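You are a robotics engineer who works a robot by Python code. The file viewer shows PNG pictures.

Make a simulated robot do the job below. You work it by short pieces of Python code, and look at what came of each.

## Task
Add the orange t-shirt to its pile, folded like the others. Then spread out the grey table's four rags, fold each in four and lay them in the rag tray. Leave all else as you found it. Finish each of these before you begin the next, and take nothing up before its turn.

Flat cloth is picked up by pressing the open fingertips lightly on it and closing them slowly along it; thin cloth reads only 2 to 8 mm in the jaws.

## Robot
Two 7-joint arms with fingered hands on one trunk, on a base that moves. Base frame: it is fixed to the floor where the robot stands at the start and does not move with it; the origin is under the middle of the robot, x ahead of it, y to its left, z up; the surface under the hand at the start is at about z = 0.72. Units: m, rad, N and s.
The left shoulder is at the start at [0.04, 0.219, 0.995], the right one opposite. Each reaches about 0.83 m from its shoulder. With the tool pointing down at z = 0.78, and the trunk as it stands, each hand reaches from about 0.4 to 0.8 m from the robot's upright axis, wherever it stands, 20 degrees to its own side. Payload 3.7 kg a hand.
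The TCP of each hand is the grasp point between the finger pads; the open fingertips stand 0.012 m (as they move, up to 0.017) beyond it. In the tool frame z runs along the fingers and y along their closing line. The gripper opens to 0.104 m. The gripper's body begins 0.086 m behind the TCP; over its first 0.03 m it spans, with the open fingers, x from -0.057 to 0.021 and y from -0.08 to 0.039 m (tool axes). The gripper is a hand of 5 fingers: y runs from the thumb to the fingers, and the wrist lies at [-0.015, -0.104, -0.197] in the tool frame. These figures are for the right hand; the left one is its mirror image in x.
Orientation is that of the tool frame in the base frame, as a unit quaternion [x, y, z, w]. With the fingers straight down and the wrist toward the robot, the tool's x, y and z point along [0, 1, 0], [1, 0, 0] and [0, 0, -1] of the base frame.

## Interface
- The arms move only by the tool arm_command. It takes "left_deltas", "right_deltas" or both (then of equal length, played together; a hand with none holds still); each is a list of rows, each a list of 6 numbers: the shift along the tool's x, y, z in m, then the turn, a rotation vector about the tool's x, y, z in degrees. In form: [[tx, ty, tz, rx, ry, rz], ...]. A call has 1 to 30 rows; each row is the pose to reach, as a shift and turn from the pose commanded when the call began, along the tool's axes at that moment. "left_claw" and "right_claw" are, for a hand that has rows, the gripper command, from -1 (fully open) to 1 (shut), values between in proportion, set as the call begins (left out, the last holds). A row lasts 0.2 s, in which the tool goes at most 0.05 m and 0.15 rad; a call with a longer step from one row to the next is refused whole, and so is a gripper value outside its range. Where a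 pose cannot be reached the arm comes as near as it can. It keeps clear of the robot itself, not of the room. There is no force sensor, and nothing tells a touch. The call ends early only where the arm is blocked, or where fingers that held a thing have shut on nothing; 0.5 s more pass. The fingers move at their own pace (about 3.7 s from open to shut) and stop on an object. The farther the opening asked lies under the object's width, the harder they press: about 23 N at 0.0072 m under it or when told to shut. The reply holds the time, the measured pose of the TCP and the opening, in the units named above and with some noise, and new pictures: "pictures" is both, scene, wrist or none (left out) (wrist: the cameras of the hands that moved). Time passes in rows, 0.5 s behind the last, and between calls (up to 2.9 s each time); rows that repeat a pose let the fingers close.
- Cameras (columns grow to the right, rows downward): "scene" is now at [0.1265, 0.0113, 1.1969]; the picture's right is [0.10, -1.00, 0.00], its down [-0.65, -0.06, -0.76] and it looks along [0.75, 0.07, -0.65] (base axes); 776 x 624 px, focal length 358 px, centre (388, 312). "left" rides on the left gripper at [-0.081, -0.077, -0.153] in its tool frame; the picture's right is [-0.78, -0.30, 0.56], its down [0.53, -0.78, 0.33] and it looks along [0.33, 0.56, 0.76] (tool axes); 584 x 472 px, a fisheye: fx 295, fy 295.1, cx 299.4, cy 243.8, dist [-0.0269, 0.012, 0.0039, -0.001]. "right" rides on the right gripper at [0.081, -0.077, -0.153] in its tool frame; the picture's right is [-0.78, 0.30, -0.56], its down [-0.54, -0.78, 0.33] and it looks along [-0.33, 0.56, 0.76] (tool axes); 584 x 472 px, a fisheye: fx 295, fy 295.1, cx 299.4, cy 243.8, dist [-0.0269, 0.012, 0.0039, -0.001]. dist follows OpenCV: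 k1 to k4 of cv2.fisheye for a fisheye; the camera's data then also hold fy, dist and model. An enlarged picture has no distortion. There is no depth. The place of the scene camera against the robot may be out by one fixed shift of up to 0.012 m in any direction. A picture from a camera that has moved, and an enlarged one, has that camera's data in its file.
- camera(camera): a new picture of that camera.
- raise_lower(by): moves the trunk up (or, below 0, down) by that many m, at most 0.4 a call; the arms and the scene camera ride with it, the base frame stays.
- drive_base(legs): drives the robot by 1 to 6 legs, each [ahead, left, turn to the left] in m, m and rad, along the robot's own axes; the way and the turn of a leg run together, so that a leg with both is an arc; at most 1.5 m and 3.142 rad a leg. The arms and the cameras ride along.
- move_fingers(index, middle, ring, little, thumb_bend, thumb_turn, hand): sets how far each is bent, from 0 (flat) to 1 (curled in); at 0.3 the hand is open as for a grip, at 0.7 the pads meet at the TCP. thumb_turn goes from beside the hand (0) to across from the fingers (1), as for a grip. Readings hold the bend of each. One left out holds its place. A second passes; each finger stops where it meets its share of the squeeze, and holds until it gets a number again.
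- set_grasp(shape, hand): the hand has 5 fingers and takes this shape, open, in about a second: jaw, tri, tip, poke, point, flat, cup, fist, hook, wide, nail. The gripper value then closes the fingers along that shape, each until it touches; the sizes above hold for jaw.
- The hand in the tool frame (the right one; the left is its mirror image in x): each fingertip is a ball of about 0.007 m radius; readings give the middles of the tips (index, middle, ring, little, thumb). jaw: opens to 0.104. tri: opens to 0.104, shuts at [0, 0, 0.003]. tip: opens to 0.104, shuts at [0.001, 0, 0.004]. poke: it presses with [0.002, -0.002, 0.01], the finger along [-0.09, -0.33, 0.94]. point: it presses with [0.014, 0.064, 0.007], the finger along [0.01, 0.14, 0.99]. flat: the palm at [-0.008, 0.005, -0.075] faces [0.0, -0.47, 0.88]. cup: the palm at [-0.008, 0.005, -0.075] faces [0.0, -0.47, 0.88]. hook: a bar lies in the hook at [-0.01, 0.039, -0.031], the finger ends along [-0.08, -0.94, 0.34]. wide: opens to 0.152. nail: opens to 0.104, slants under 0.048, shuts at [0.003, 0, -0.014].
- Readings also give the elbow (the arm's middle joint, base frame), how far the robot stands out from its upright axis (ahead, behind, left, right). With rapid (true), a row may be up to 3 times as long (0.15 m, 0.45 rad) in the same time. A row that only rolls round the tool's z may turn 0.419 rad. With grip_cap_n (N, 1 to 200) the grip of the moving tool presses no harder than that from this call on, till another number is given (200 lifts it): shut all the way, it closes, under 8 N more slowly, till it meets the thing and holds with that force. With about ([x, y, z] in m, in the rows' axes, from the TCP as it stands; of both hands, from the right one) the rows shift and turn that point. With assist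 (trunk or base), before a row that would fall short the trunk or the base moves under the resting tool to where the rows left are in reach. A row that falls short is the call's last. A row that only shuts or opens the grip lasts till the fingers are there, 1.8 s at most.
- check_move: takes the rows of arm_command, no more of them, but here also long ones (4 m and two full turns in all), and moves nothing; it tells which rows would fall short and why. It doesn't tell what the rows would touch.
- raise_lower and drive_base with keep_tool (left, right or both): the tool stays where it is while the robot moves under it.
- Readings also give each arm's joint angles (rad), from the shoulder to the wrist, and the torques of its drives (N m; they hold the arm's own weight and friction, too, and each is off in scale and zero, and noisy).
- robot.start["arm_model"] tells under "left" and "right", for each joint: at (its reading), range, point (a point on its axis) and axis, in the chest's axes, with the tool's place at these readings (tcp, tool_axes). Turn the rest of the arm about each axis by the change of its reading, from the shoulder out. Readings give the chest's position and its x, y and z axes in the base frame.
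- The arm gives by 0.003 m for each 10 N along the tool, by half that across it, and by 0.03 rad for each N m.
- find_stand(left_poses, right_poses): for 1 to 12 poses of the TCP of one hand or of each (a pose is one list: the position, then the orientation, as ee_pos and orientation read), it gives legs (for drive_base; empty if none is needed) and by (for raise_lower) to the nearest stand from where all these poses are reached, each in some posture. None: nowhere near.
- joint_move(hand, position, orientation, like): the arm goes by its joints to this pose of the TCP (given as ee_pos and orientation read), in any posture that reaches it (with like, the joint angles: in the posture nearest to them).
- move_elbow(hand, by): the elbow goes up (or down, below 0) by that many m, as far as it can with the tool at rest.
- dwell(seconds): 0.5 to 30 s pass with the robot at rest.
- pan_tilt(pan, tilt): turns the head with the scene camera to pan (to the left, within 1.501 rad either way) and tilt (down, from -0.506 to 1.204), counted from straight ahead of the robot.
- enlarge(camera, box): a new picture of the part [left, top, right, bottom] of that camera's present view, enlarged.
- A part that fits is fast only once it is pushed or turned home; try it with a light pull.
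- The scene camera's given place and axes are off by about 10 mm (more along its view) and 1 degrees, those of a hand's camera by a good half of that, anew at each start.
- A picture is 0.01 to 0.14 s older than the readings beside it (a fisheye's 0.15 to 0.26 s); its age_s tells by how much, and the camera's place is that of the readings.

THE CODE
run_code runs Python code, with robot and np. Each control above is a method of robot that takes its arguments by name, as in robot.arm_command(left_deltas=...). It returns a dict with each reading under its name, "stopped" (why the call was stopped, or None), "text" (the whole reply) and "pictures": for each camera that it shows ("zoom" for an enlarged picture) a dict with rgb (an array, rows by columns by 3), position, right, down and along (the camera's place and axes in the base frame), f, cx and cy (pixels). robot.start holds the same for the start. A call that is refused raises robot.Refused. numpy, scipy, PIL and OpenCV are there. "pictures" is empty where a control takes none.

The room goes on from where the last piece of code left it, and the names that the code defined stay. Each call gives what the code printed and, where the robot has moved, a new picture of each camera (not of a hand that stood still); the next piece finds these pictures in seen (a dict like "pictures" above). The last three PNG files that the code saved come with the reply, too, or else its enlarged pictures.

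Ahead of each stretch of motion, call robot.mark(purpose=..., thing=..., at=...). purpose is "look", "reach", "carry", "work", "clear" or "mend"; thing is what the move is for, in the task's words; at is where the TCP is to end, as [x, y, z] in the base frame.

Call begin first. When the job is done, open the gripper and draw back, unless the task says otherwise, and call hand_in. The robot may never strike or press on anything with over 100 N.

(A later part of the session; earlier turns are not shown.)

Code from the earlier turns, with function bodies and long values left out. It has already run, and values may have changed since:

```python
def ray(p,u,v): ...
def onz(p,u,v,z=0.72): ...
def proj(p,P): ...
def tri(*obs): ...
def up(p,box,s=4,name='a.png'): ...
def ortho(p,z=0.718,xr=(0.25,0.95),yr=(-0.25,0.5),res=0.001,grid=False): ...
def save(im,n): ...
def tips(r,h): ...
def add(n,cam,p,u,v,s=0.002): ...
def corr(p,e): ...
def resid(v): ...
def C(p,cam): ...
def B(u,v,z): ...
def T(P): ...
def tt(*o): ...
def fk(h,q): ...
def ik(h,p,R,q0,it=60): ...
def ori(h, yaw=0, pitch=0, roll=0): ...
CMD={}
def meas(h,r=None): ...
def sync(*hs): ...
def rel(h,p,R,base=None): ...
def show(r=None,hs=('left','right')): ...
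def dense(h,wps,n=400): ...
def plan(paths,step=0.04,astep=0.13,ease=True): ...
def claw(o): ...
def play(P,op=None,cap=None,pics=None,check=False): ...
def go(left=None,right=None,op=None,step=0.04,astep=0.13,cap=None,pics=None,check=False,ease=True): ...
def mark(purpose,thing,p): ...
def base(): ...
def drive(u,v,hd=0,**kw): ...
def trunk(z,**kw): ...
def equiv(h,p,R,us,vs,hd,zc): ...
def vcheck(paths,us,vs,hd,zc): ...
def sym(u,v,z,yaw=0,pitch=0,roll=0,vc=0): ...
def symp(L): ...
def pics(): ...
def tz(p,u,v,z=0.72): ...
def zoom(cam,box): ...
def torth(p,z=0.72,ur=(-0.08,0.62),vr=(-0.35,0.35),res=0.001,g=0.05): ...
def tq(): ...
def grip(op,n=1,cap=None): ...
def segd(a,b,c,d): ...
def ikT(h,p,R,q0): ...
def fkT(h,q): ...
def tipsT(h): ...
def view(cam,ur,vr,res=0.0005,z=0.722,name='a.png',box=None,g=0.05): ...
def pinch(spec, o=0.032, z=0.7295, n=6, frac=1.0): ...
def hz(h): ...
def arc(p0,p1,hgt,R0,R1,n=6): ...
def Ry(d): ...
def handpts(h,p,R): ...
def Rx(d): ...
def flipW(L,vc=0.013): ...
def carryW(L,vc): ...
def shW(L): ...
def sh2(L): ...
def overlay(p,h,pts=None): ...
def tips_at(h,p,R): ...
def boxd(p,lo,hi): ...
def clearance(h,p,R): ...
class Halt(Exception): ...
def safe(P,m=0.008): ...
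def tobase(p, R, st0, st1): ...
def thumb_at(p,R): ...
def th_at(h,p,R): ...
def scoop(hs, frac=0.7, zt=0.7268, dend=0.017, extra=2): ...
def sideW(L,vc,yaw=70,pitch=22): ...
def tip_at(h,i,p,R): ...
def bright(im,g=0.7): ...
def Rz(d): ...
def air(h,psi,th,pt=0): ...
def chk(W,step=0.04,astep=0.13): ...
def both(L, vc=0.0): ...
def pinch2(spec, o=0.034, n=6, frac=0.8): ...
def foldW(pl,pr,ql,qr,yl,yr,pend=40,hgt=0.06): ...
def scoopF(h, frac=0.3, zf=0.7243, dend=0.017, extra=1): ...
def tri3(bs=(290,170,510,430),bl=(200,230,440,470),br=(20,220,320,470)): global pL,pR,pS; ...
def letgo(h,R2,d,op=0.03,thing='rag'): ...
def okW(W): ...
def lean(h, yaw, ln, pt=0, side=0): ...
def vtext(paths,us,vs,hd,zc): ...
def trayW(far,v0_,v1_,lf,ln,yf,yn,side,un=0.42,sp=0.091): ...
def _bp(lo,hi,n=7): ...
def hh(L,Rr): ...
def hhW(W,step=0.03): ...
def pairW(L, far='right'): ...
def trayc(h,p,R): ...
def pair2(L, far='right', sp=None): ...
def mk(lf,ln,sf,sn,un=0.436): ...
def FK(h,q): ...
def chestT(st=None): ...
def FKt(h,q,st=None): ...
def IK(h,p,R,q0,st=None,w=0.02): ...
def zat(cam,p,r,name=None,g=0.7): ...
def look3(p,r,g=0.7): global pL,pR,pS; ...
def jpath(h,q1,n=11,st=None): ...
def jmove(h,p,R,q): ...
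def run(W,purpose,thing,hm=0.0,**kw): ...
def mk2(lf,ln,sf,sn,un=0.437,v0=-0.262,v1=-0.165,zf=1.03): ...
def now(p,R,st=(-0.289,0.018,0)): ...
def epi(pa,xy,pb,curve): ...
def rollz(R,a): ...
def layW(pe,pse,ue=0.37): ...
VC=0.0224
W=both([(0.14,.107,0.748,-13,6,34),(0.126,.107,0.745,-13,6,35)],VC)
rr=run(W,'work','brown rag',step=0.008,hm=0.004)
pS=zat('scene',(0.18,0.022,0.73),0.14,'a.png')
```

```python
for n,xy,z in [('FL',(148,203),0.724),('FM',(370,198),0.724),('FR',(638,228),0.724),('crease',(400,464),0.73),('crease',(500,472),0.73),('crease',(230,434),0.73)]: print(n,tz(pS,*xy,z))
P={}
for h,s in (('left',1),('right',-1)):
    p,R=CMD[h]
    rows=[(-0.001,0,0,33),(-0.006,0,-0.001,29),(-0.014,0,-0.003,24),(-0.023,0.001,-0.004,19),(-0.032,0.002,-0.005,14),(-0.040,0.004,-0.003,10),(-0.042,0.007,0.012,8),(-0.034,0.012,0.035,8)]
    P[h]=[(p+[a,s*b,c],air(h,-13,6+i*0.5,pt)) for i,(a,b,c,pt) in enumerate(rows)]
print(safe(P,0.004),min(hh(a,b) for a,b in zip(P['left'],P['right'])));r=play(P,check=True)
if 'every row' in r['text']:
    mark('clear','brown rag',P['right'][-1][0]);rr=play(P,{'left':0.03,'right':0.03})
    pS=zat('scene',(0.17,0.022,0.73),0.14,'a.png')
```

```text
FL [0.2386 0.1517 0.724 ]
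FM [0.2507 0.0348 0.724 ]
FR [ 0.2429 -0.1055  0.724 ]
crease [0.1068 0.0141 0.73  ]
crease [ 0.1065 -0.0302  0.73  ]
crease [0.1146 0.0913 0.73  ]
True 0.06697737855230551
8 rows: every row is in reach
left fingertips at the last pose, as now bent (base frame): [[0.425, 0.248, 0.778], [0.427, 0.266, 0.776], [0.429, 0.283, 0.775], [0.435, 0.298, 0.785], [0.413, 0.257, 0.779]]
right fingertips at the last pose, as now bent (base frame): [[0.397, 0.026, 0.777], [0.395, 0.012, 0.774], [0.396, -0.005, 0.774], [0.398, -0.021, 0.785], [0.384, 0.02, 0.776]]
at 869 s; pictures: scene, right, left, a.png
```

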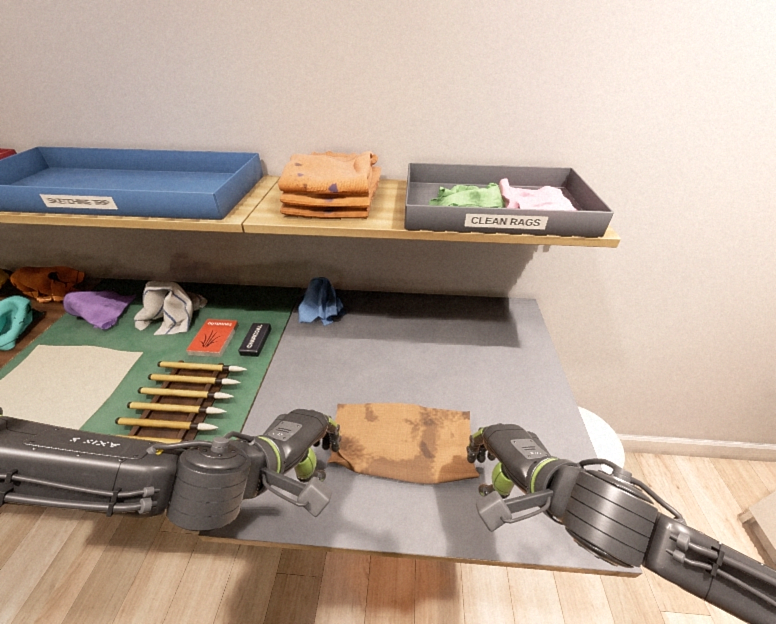

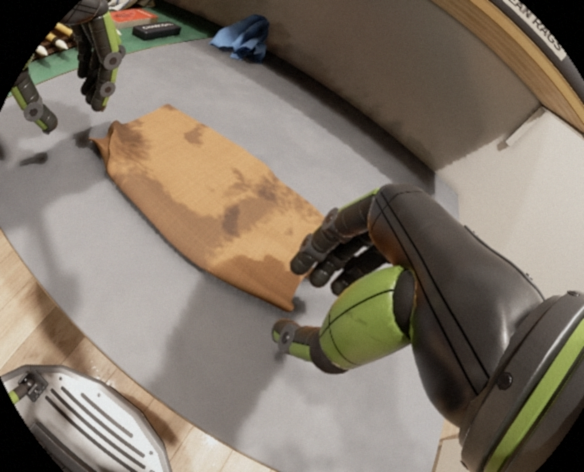

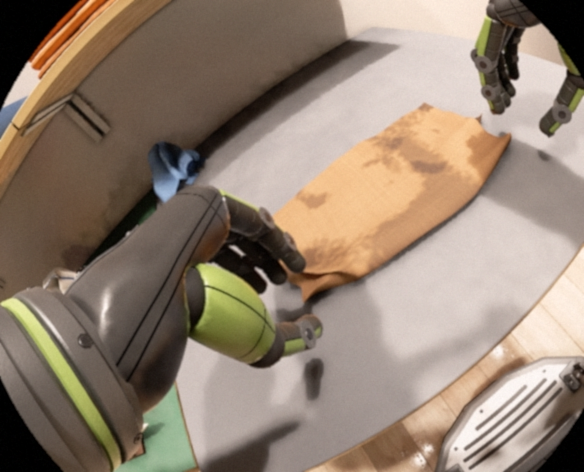

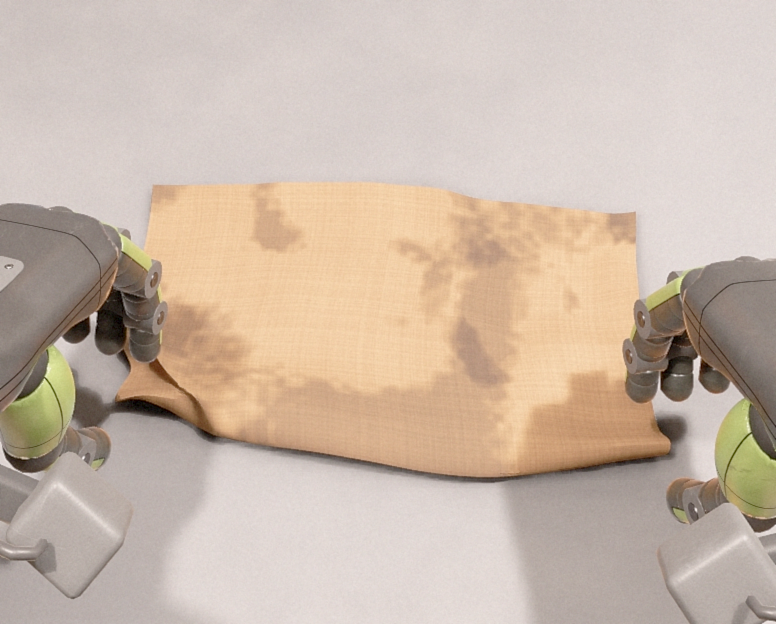

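```python
for n,xy,z in [('FL',(153,184),0.724),('FM',(370,182),0.724),('FM2',(470,199),0.724),('FR',(636,212),0.724),('creaseR',(670,452),0.728),('crease',(400,467),0.727),('crease',(480,478),0.727),('crease',(230,438),0.727),('creaseL',(117,400),0.728)]: print(n,tz(pS,*xy,z))
def enh(p,name,sig=25,k=3.5):
    import cv2
    g=p['rgb'].astype(np.float32);L=g.mean(2);L=cv2.GaussianBlur(L,(0,0),1.6);d=L-cv2.GaussianBlur(L,(0,0),sig)
    save(np.clip(128+k*d,0,255).astype(np.uint8)[...,None].repeat(3,2),name)
enh(pS,'a.png',k=7)
pL=zat('left',(0.19,-0.02,0.725),0.1,'b.png');pR=zat('right',(0.19,0.06,0.725),0.1,'c.png')
```

```text
FL [0.2397 0.1517 0.724 ]
FM [0.2499 0.0359 0.724 ]
FM2 [ 0.2433 -0.0176  0.724 ]
FR [ 0.2419 -0.1047  0.724 ]
creaseR [ 0.1132 -0.1063  0.728 ]
crease [0.0978 0.0146 0.727 ]
crease [ 0.0957 -0.021   0.727 ]
crease [0.1051 0.0919 0.727 ]
creaseL [0.1183 0.1462 0.728 ]
at 869 s; pictures: a.png, b.png, c.png
```

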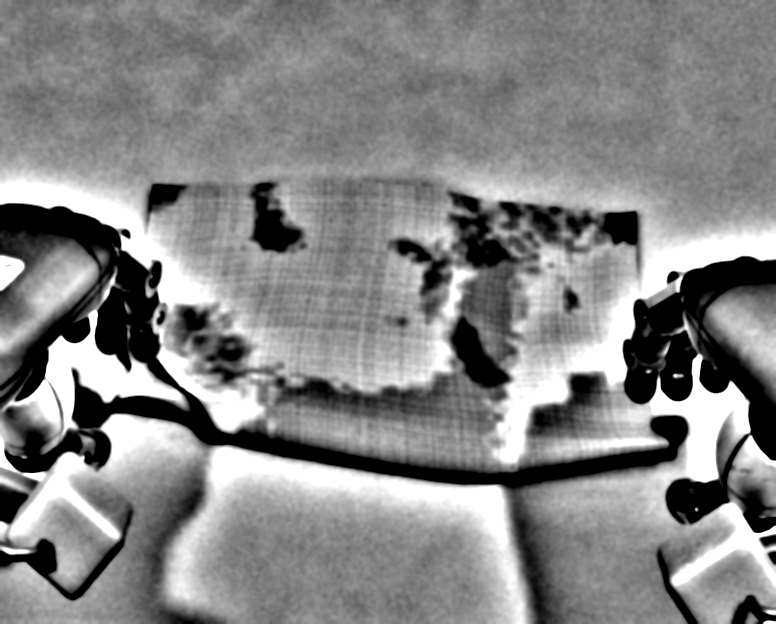

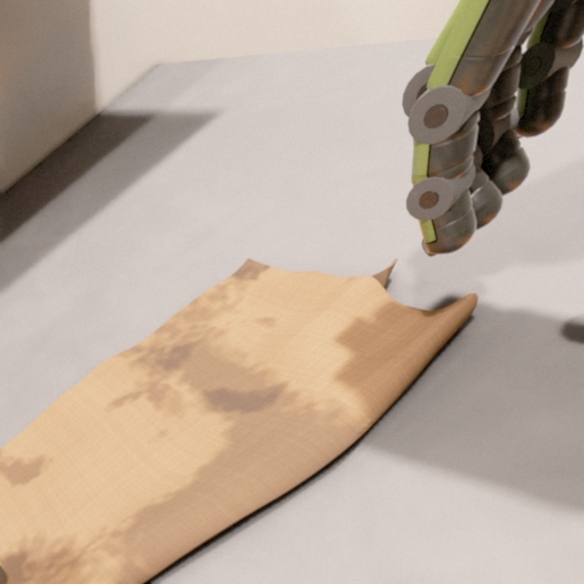

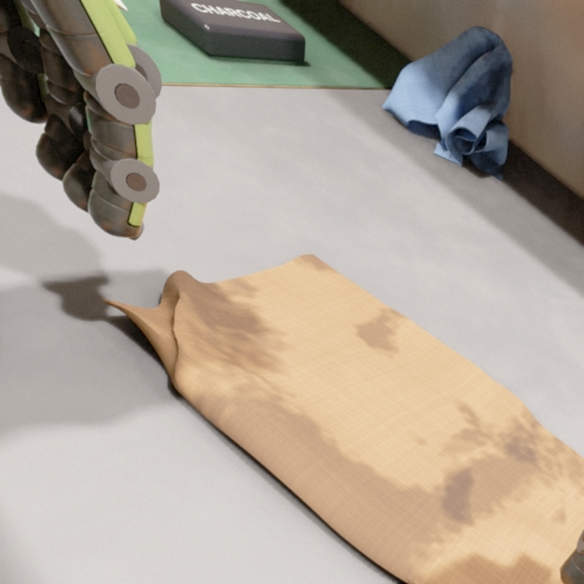

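```python
print('tip',tz(pL,396,261,0.726),'FR',tz(pL,249,259,0.724),'creaseR',tz(pL,476,297,0.728),'hump',tz(pL,370,278,0.732))
look3((0.17,-0.105,0.725),0.06)
```

```text
tip [ 0.1681 -0.1226  0.726 ] FR [ 0.2448 -0.1011  0.724 ] creaseR [ 0.1207 -0.1114  0.728 ] hump [ 0.1643 -0.1023  0.732 ]
at 869 s; pictures: a.png, b.png, c.png
```

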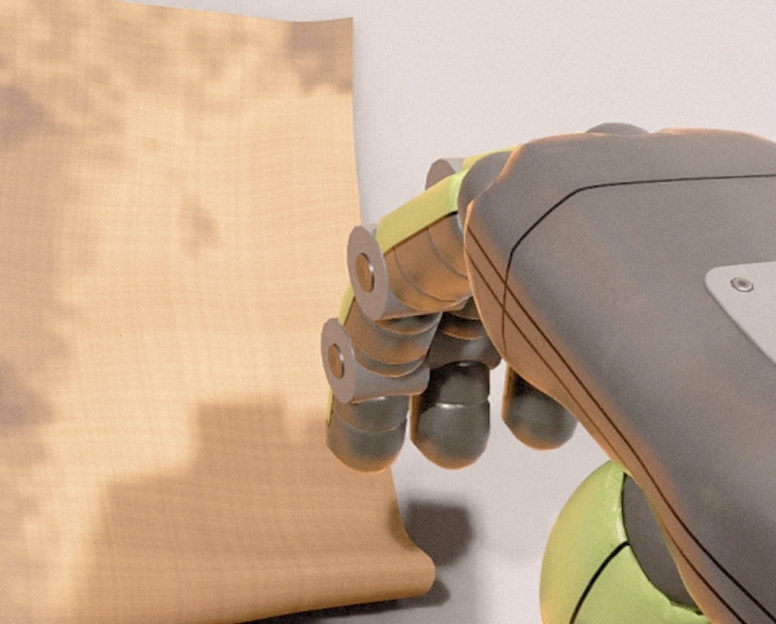

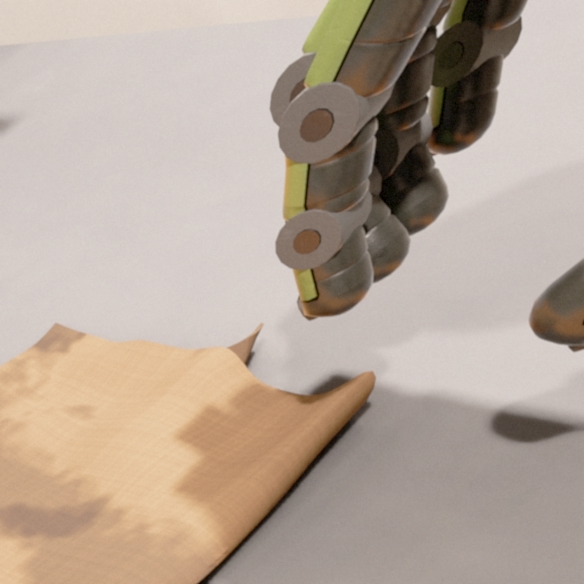

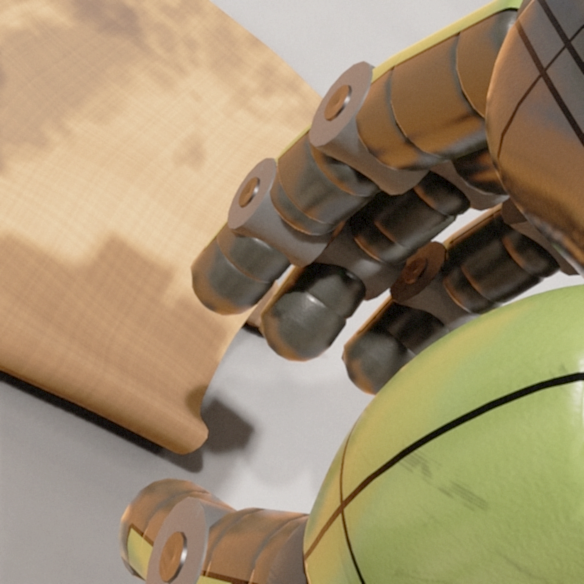

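```python
RL=ori('left',13,2.5);RR=ori('right',13,2.5)
gl=np.array([0.136,0.1265]);gr=np.array([0.128,-0.0845])
W={'left':[((gl[0],gl[1],0.757),RL)],'right':[((gr[0],gr[1],0.757),RR)]}
print(hhW(W));chk(W)
rr=run(W,'mend','brown rag',op={'left':0.042,'right':0.042},step=0.015,hm=0.01)
print(tipsT('left'));print(tipsT('right'))
pS=zat('scene',(0.17,0.022,0.73),0.14,'a.png');pL=zat('left',(0.14,0.125,0.73),0.06,'b.png');pR=zat('right',(0.135,-0.085,0.73),0.06,'c.png')
```

```text
[0.056 0.014]
2 True every row is in reach | left 
[[0.1631 0.1144 0.7536]
 [0.1662 0.1305 0.7538]
 [0.1695 0.1465 0.757 ]
 [0.1754 0.1604 0.7701]
 [0.1078 0.1338 0.7516]]
[[ 0.1548 -0.0712  0.7541]
 [ 0.1588 -0.0884  0.7544]
 [ 0.1623 -0.1043  0.7586]
 [ 0.1658 -0.1195  0.7701]
 [ 0.1003 -0.0905  0.7534]]
at 871 s; pictures: scene, right, left, a.png, b.png, c.png
```

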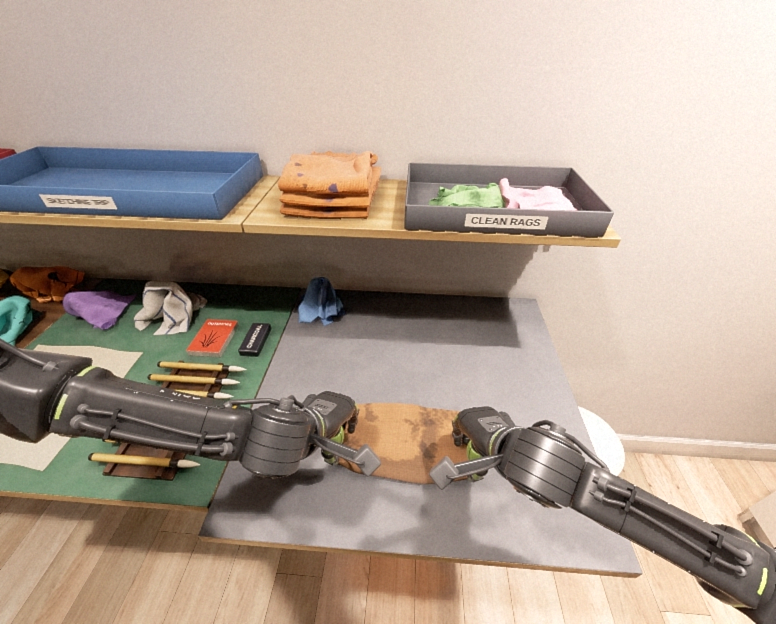

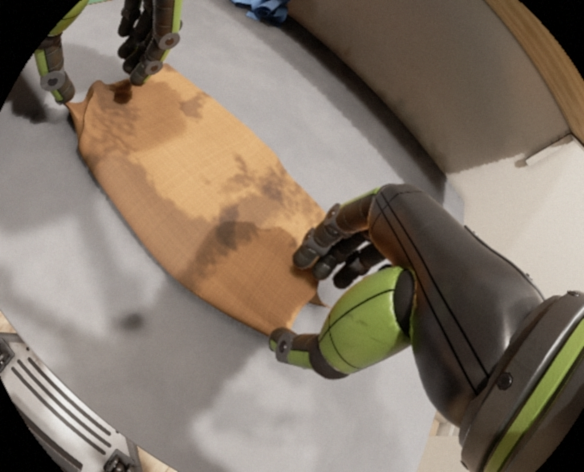

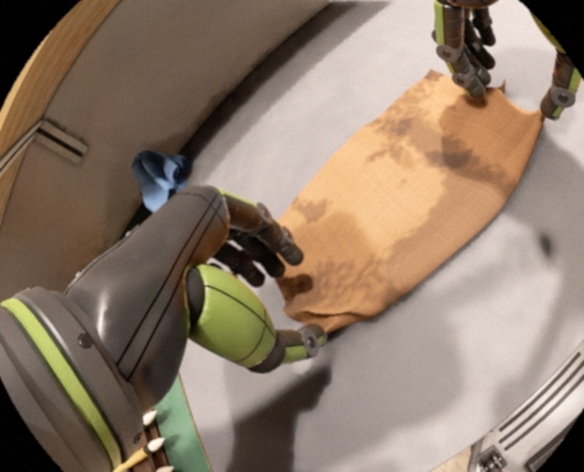

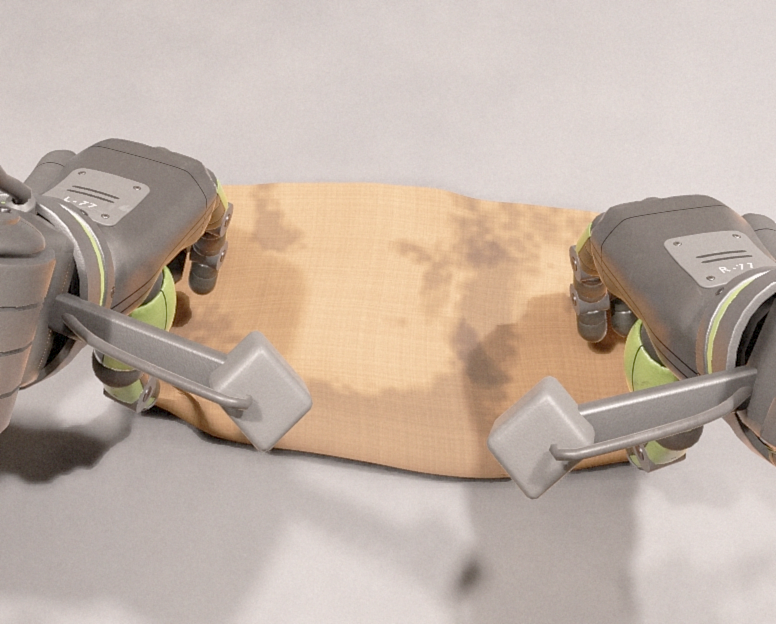

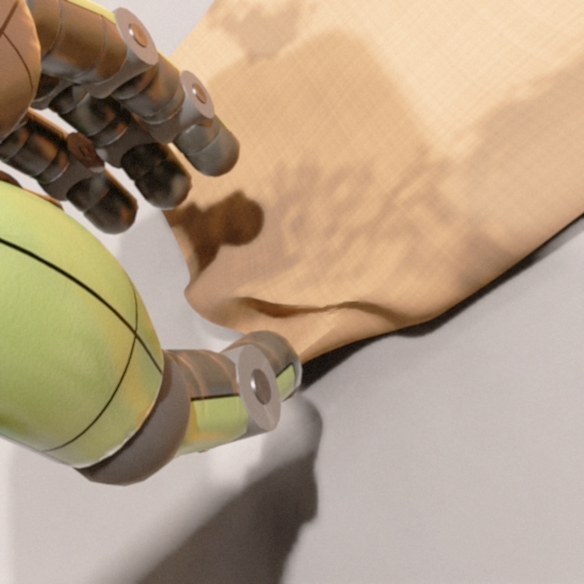

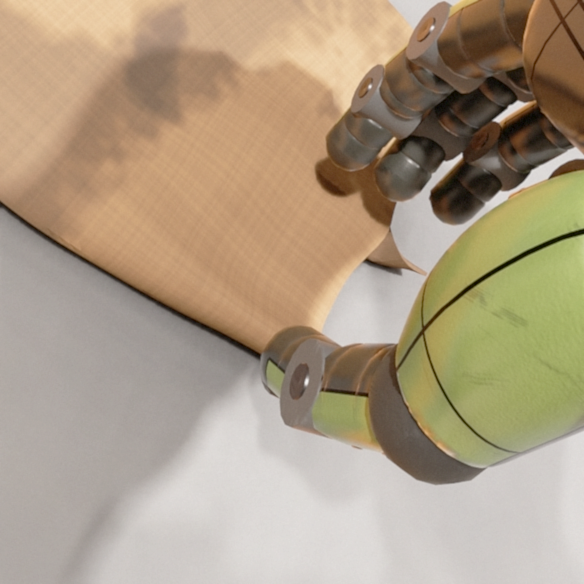

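```python
gl=np.array([0.135,0.1255]);gr=np.array([0.121,-0.084])
mark('mend','brown rag',(gr[0],gr[1],0.7305))
rr=pinch2({'left':(gl[0],gl[1],0.7275,RL,0),'right':(gr[0],gr[1],0.7305,RR,0)},o=0.042,n=7)
pS=zat('scene',(0.17,0.022,0.73),0.14,'a.png');pL=zat('left',(0.14,0.125,0.73),0.06,'b.png');pR=zat('right',(0.135,-0.085,0.73),0.06,'c.png')
```

```text
{'left': array([-0.4, -0.6,  2.2]), 'right': array([-0.3,  0.2,  2.3])}
left [0.135  0.1255 0.7275] y idx/mid/thumb [ 0.002   0.0036 -0.0124]
right [ 0.121  -0.084   0.7305] y idx/mid/thumb [ 0.004   0.0024 -0.0086]
at 875 s; pictures: scene, right, left, a.png, b.png, c.png
```

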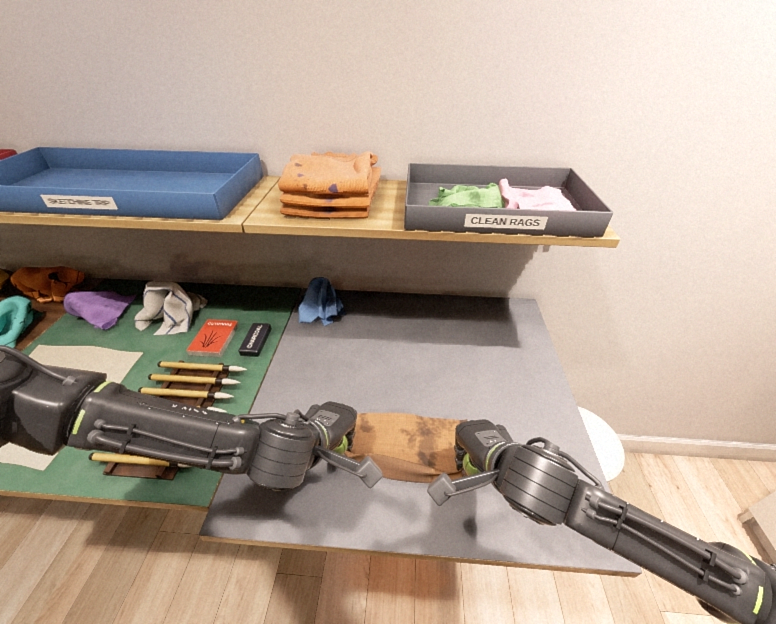

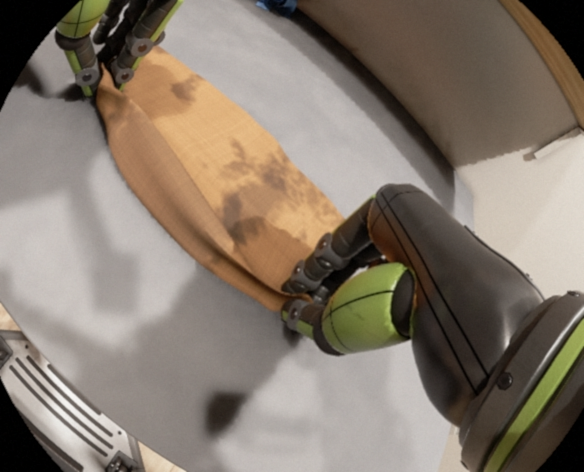

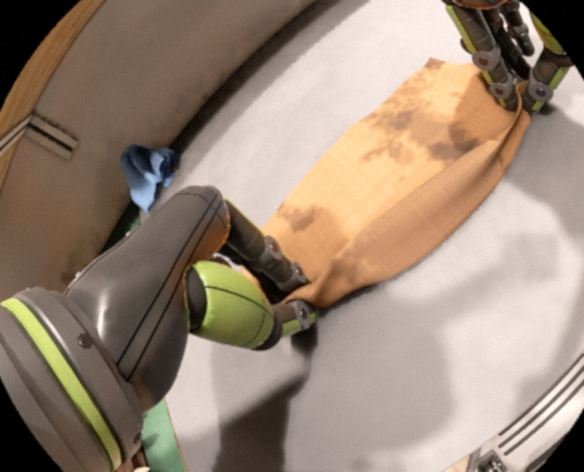

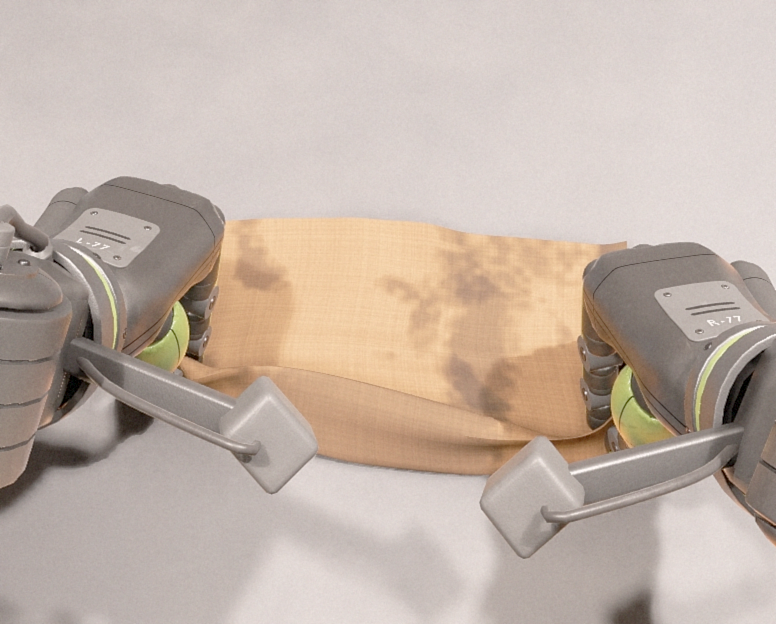

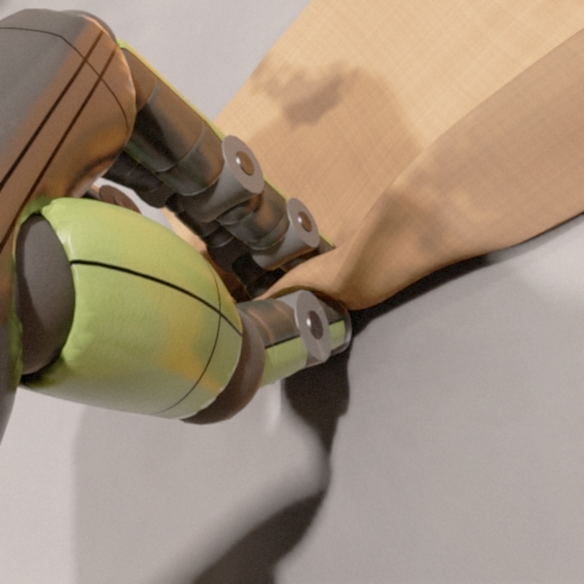

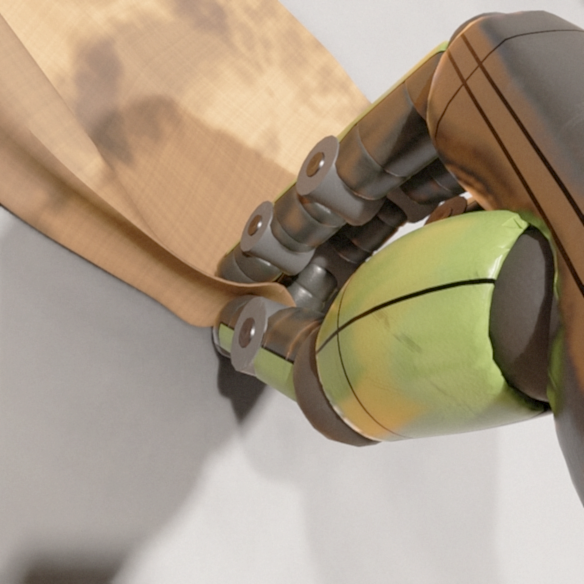

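```python
VC=0.021
W=both([(0.135,.1052,0.775,-13,5,4),(0.17,.1055,0.84,-11,11,8),(0.24,.106,0.893,-8,14,10),(0.31,.106,0.90,-6,15,12)],VC)
print(hhW(W).min());chk(W)
rr=run(W,'mend','brown rag',step=0.028,hm=0.004)
for h in ('left','right'): print(np.array(rr[h+'_fingertips'])[[0,1,4],1],rr[h+'_opening'])
look3((0.31,0.022,0.83),0.13)
```

```text
0.022
8 True every row is in reach | left 
[ 0.0024  0.004  -0.0127] 0.0
[ 0.004   0.0024 -0.0086] 0.0
at 879 s; pictures: scene, right, left, a.png, b.png, c.png
```

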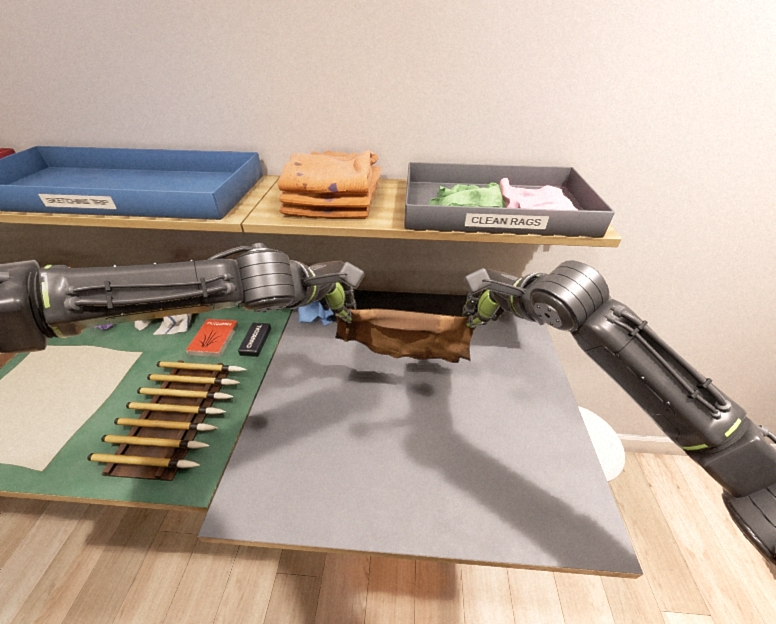

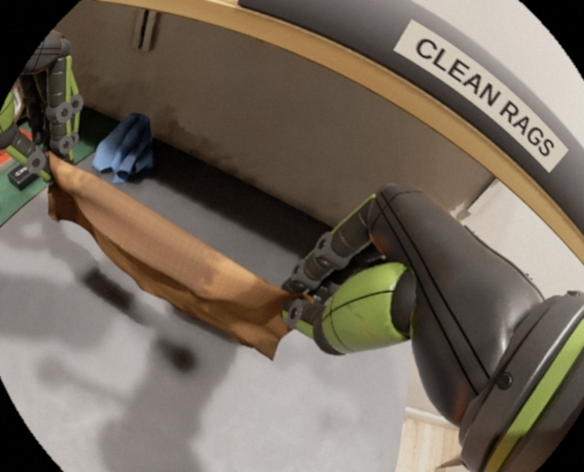

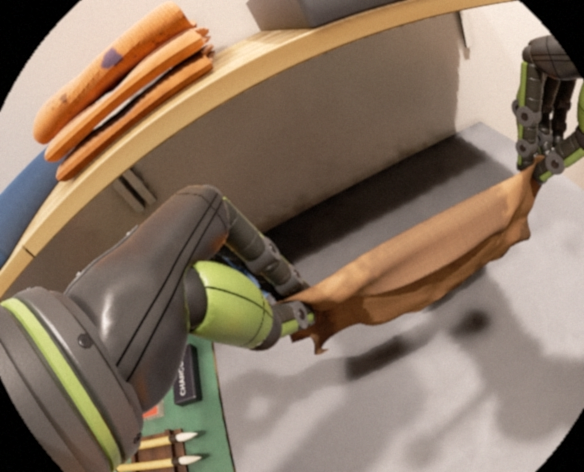

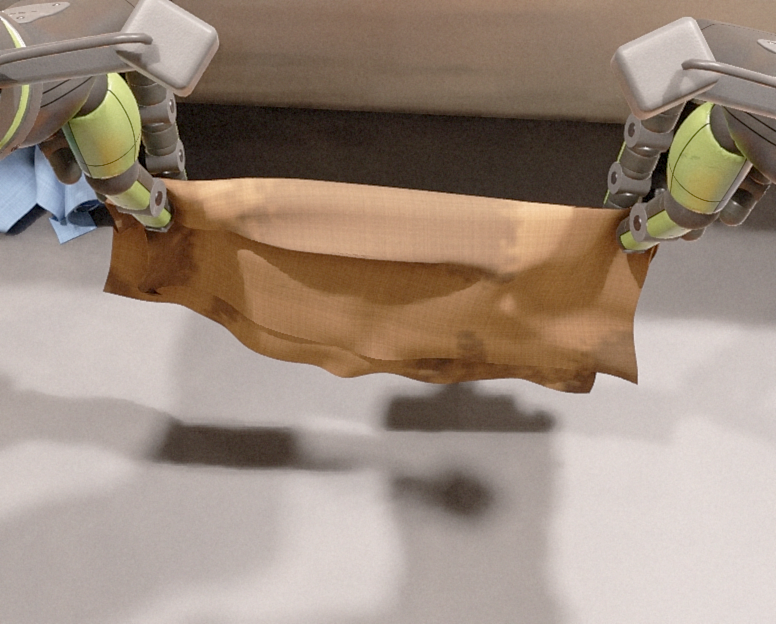

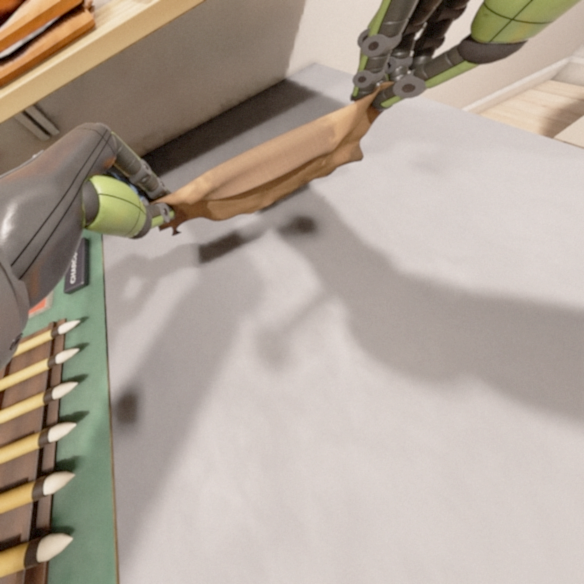

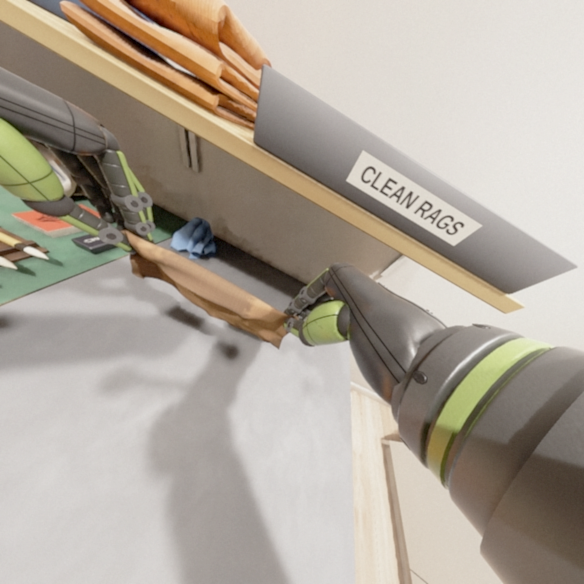

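```python
pS=zat('scene',(0.31,0.022,0.82),0.125,'a.png',0.6)
pL=zoom('left',[280,150,560,380]);save(bright(pL['rgb'],0.7),'b.png')
pR=zoom('right',[30,150,320,380]);save(bright(pR['rgb'],0.7),'c.png')
```

```text
at 879 s; pictures: a.png, b.png, c.png
```

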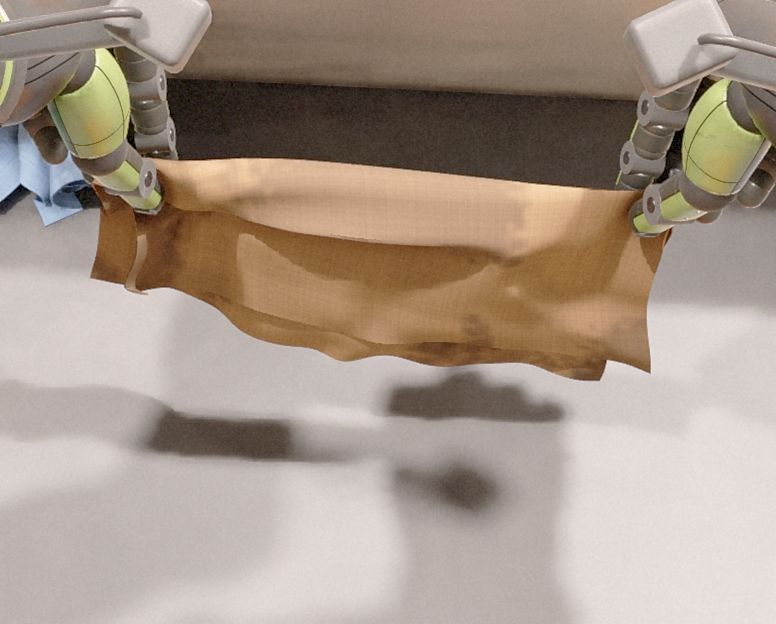

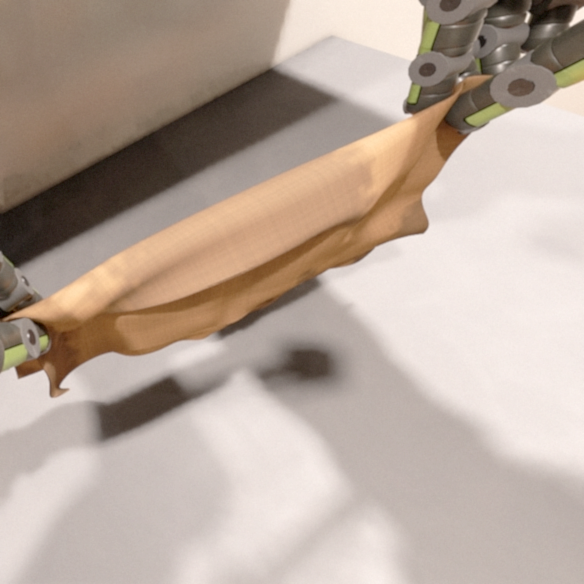

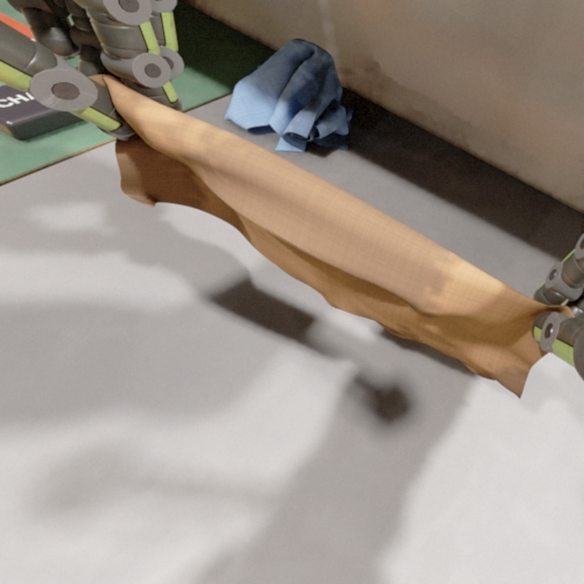

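```python
print('nearR',tt((pS,650,372),(pR,520,397)),tt((pS,650,372),(pL,427,232)))
print('nearL',tt((pS,147,292),(pL,68,390)),tt((pS,147,292),(pR,155,204)))
print('farL',tt((pS,90,277),(pL,18,378)))
cR=[(155,203),(200,210),(240,232),(275,265),(325,297),(335,308),(380,322),(400,335),(465,362),(472,372),(500,382),(520,397)]
cL=[(62,385),(85,362),(115,350),(135,355),(175,340),(205,338),(250,310),(290,290),(330,268),(362,258),(385,240),(427,232)]
for xy in [(200,298),(240,330),(330,358),(440,365),(520,368),(600,380),(280,326),(380,345),(470,345),(560,354)]:
    print(xy,epi(pS,xy,pR,cR)[:2],epi(pS,xy,pL,cL)[:2])
print('flap',epi(pS,(370,241),pR,[(215,195),(280,238),(350,275),(410,305)])[:2])
```

```text
nearR (array([ 0.3127, -0.1029,  0.7881]), array([0.0003, 0.0003])) (array([ 0.31  , -0.1015,  0.79  ]), array([0.0008, 0.0008]))
nearL (array([0.2934, 0.1314, 0.8426]), array([0.0011, 0.0011])) (array([0.3013, 0.1322, 0.8347]), array([0.0003, 0.0003]))
farL (array([0.3272, 0.1653, 0.8161]), array([0.0006, 0.0006]))
(200, 298) (array([0.3182, 0.111 , 0.8154]), np.float64(0.0002)) (array([0.3154, 0.1106, 0.818 ]), np.float64(0.0002))
(240, 330) (array([0.3219, 0.093 , 0.791 ]), np.float64(0.0001)) (array([0.3183, 0.0925, 0.7948]), np.float64(0.0))
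(330, 358) (array([0.3203, 0.0492, 0.7767]), np.float64(0.0001)) (array([0.3133, 0.0488, 0.7842]), np.float64(0.0))
(440, 365) (array([ 0.3211, -0.0044,  0.7751]), np.float64(0.0001)) (array([ 0.3189, -0.0041,  0.7775]), np.float64(0.0001))
(520, 368) (array([ 0.3233, -0.0431,  0.7741]), np.float64(0.0001)) (array([ 0.3213, -0.0428,  0.7759]), np.float64(0.0003))
(600, 380) (array([ 0.3239, -0.0823,  0.7681]), np.float64(0.0003)) (array([ 0.3227, -0.0825,  0.7697]), np.float64(0.0002))
(280, 326) (array([0.3129, 0.0727, 0.8049]), np.float64(0.0001)) (array([0.3087, 0.0725, 0.8091]), np.float64(0.0002))
(380, 345) (array([0.3092, 0.0251, 0.7995]), np.float64(0.0002)) (array([0.3067, 0.0254, 0.8022]), np.float64(0.0002))
(470, 345) (array([ 0.3078, -0.0159,  0.8053]), np.float64(0.0006)) (array([ 0.3073, -0.0164,  0.8052]), np.float64(0.0001))
(560, 354) (array([ 0.3134, -0.0595,  0.7961]), np.float64(0.0001)) (array([ 0.3077, -0.0583,  0.8022]), np.float64(0.0001))
flap (array([0.289 , 0.0321, 0.8854]), np.float64(0.0002))
at 879 s; pictures: none, as the robot has not moved
```

```python
W=both([(0.325,.106,0.868,-6,14,13),(0.285,.106,0.843,-7,13,17),(0.24,.106,0.821,-8,12,22),(0.198,.106,0.798,-9,10,27),(0.167,.106,0.771,-10,8,31),(0.147,.106,0.746,-11,6,34)],VC)
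for i,(dz,du) in enumerate([(-0.012,0.004),(-0.017,0.004),(-0.018,0.004),(-0.014,0.005),(-0.007,0.006),(0,0.008)]):
    p,R=W['left'][i];W['left'][i]=(np.array(p)+[du,0,dz],R)
print(hhW(W).min());chk(W)
rr=run(W,'mend','brown rag',step=0.022,hm=0.004)
for h in ('left','right'): print(np.array(rr[h+'_fingertips'])[[0,1,4],1],rr[h+'_opening'])
pS=zat('scene',(0.2,0.022,0.73),0.14,'a.png')
pL=zat('left',(0.2,-0.06,0.73),0.08,'b.png');pR=zat('right',(0.2,0.11,0.73),0.08,'c.png')
```

```text
0.053
8 True every row is in reach | left 
[ 0.0024  0.004  -0.0127] 0.0
[ 0.004   0.0033 -0.0086] 0.0
at 882 s; pictures: scene, right, left, a.png, b.png, c.png
```

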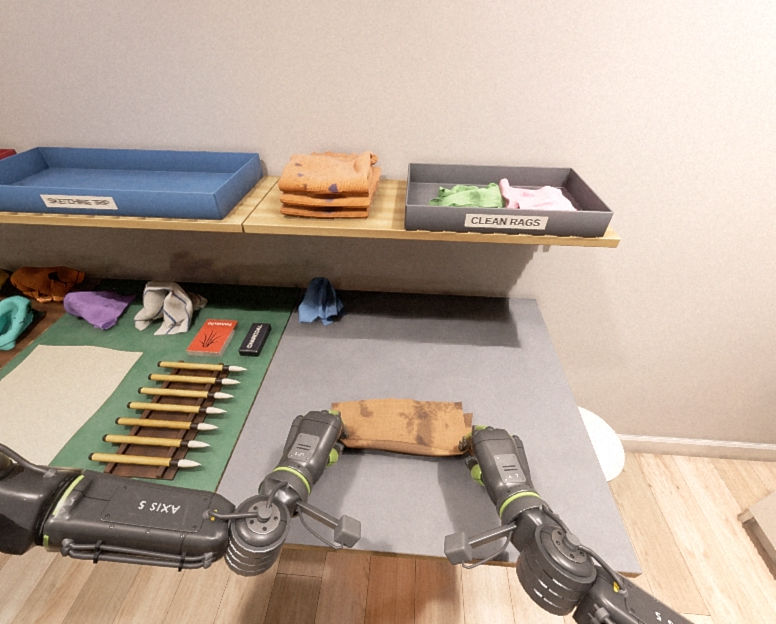

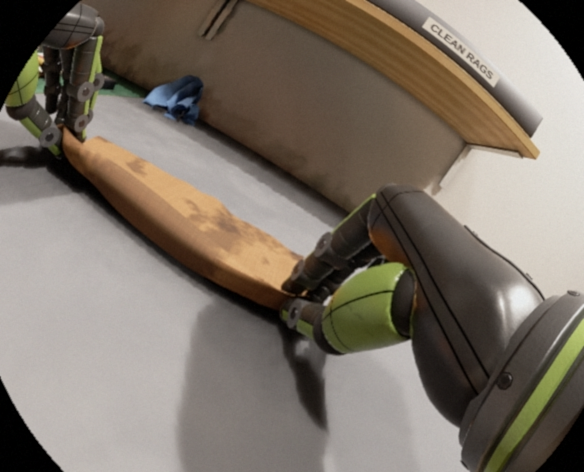

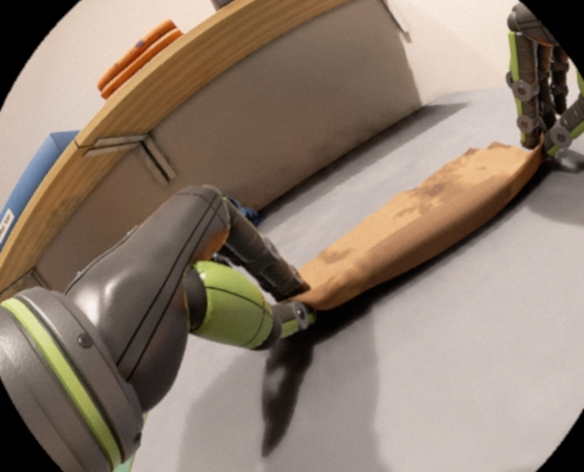

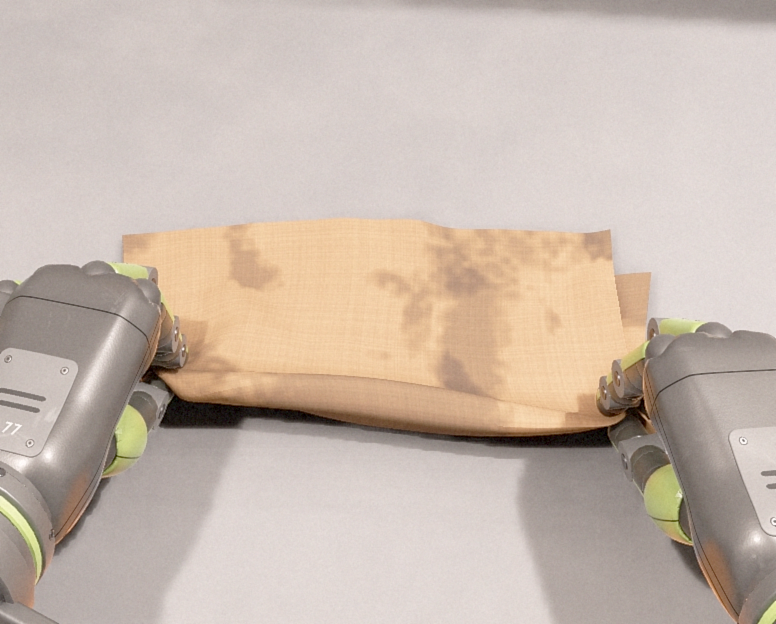

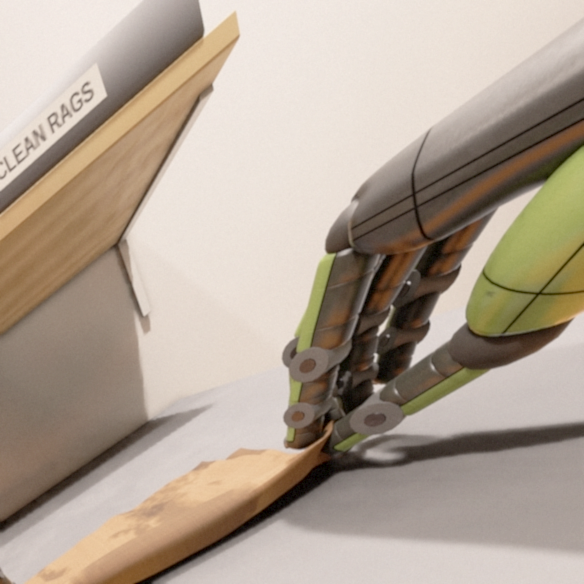

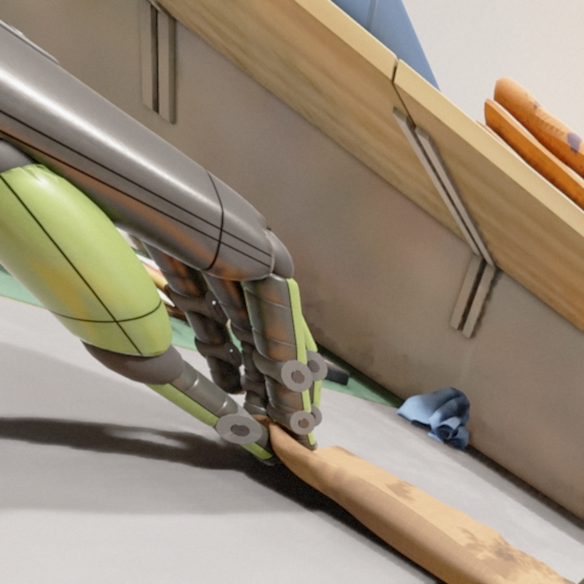

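```python
P={}
for h,s in (('left',1),('right',-1)):
    p,R=CMD[h]
    rows=[(-0.001,0,0,33),(-0.006,0,-0.001,29),(-0.014,0,-0.003,24),(-0.023,0.001,-0.005,19),(-0.033,0.002,-0.006,14),(-0.043,0.004,-0.005,10),(-0.047,0.007,0.012,8),(-0.038,0.014,0.04,8)]
    P[h]=[(p+[a,s*b,c],air(h,-12-i,6+i*0.5,pt)) for i,(a,b,c,pt) in enumerate(rows)]
print(safe(P,0.004),min(hh(a,b) for a,b in zip(P['left'],P['right'])));r=play(P,check=True)
if 'every row' in r['text']:
    mark('clear','brown rag',P['right'][-1][0]);rr=play(P,{'left':0.034,'right':0.034})
    pS=zat('scene',(0.19,0.022,0.73),0.14,'a.png')
    pL=zat('left',(0.19,-0.04,0.725),0.1,'b.png');pR=zat('right',(0.19,0.08,0.725),0.1,'c.png')
```

```text
True 0.059119996215913045
8 rows: every row is in reach
left fingertips at the last pose, as now bent (base frame): [[0.443, 0.252, 0.783], [0.45, 0.263, 0.779], [0.454, 0.28, 0.78], [0.461, 0.295, 0.791], [0.432, 0.261, 0.78]]
right fingertips at the last pose, as now bent (base frame): [[0.413, 0.024, 0.784], [0.415, 0.008, 0.781], [0.415, -0.008, 0.782], [0.419, -0.025, 0.791], [0.401, 0.016, 0.782]]
at 884 s; pictures: scene, right, left, a.png, b.png, c.png
```

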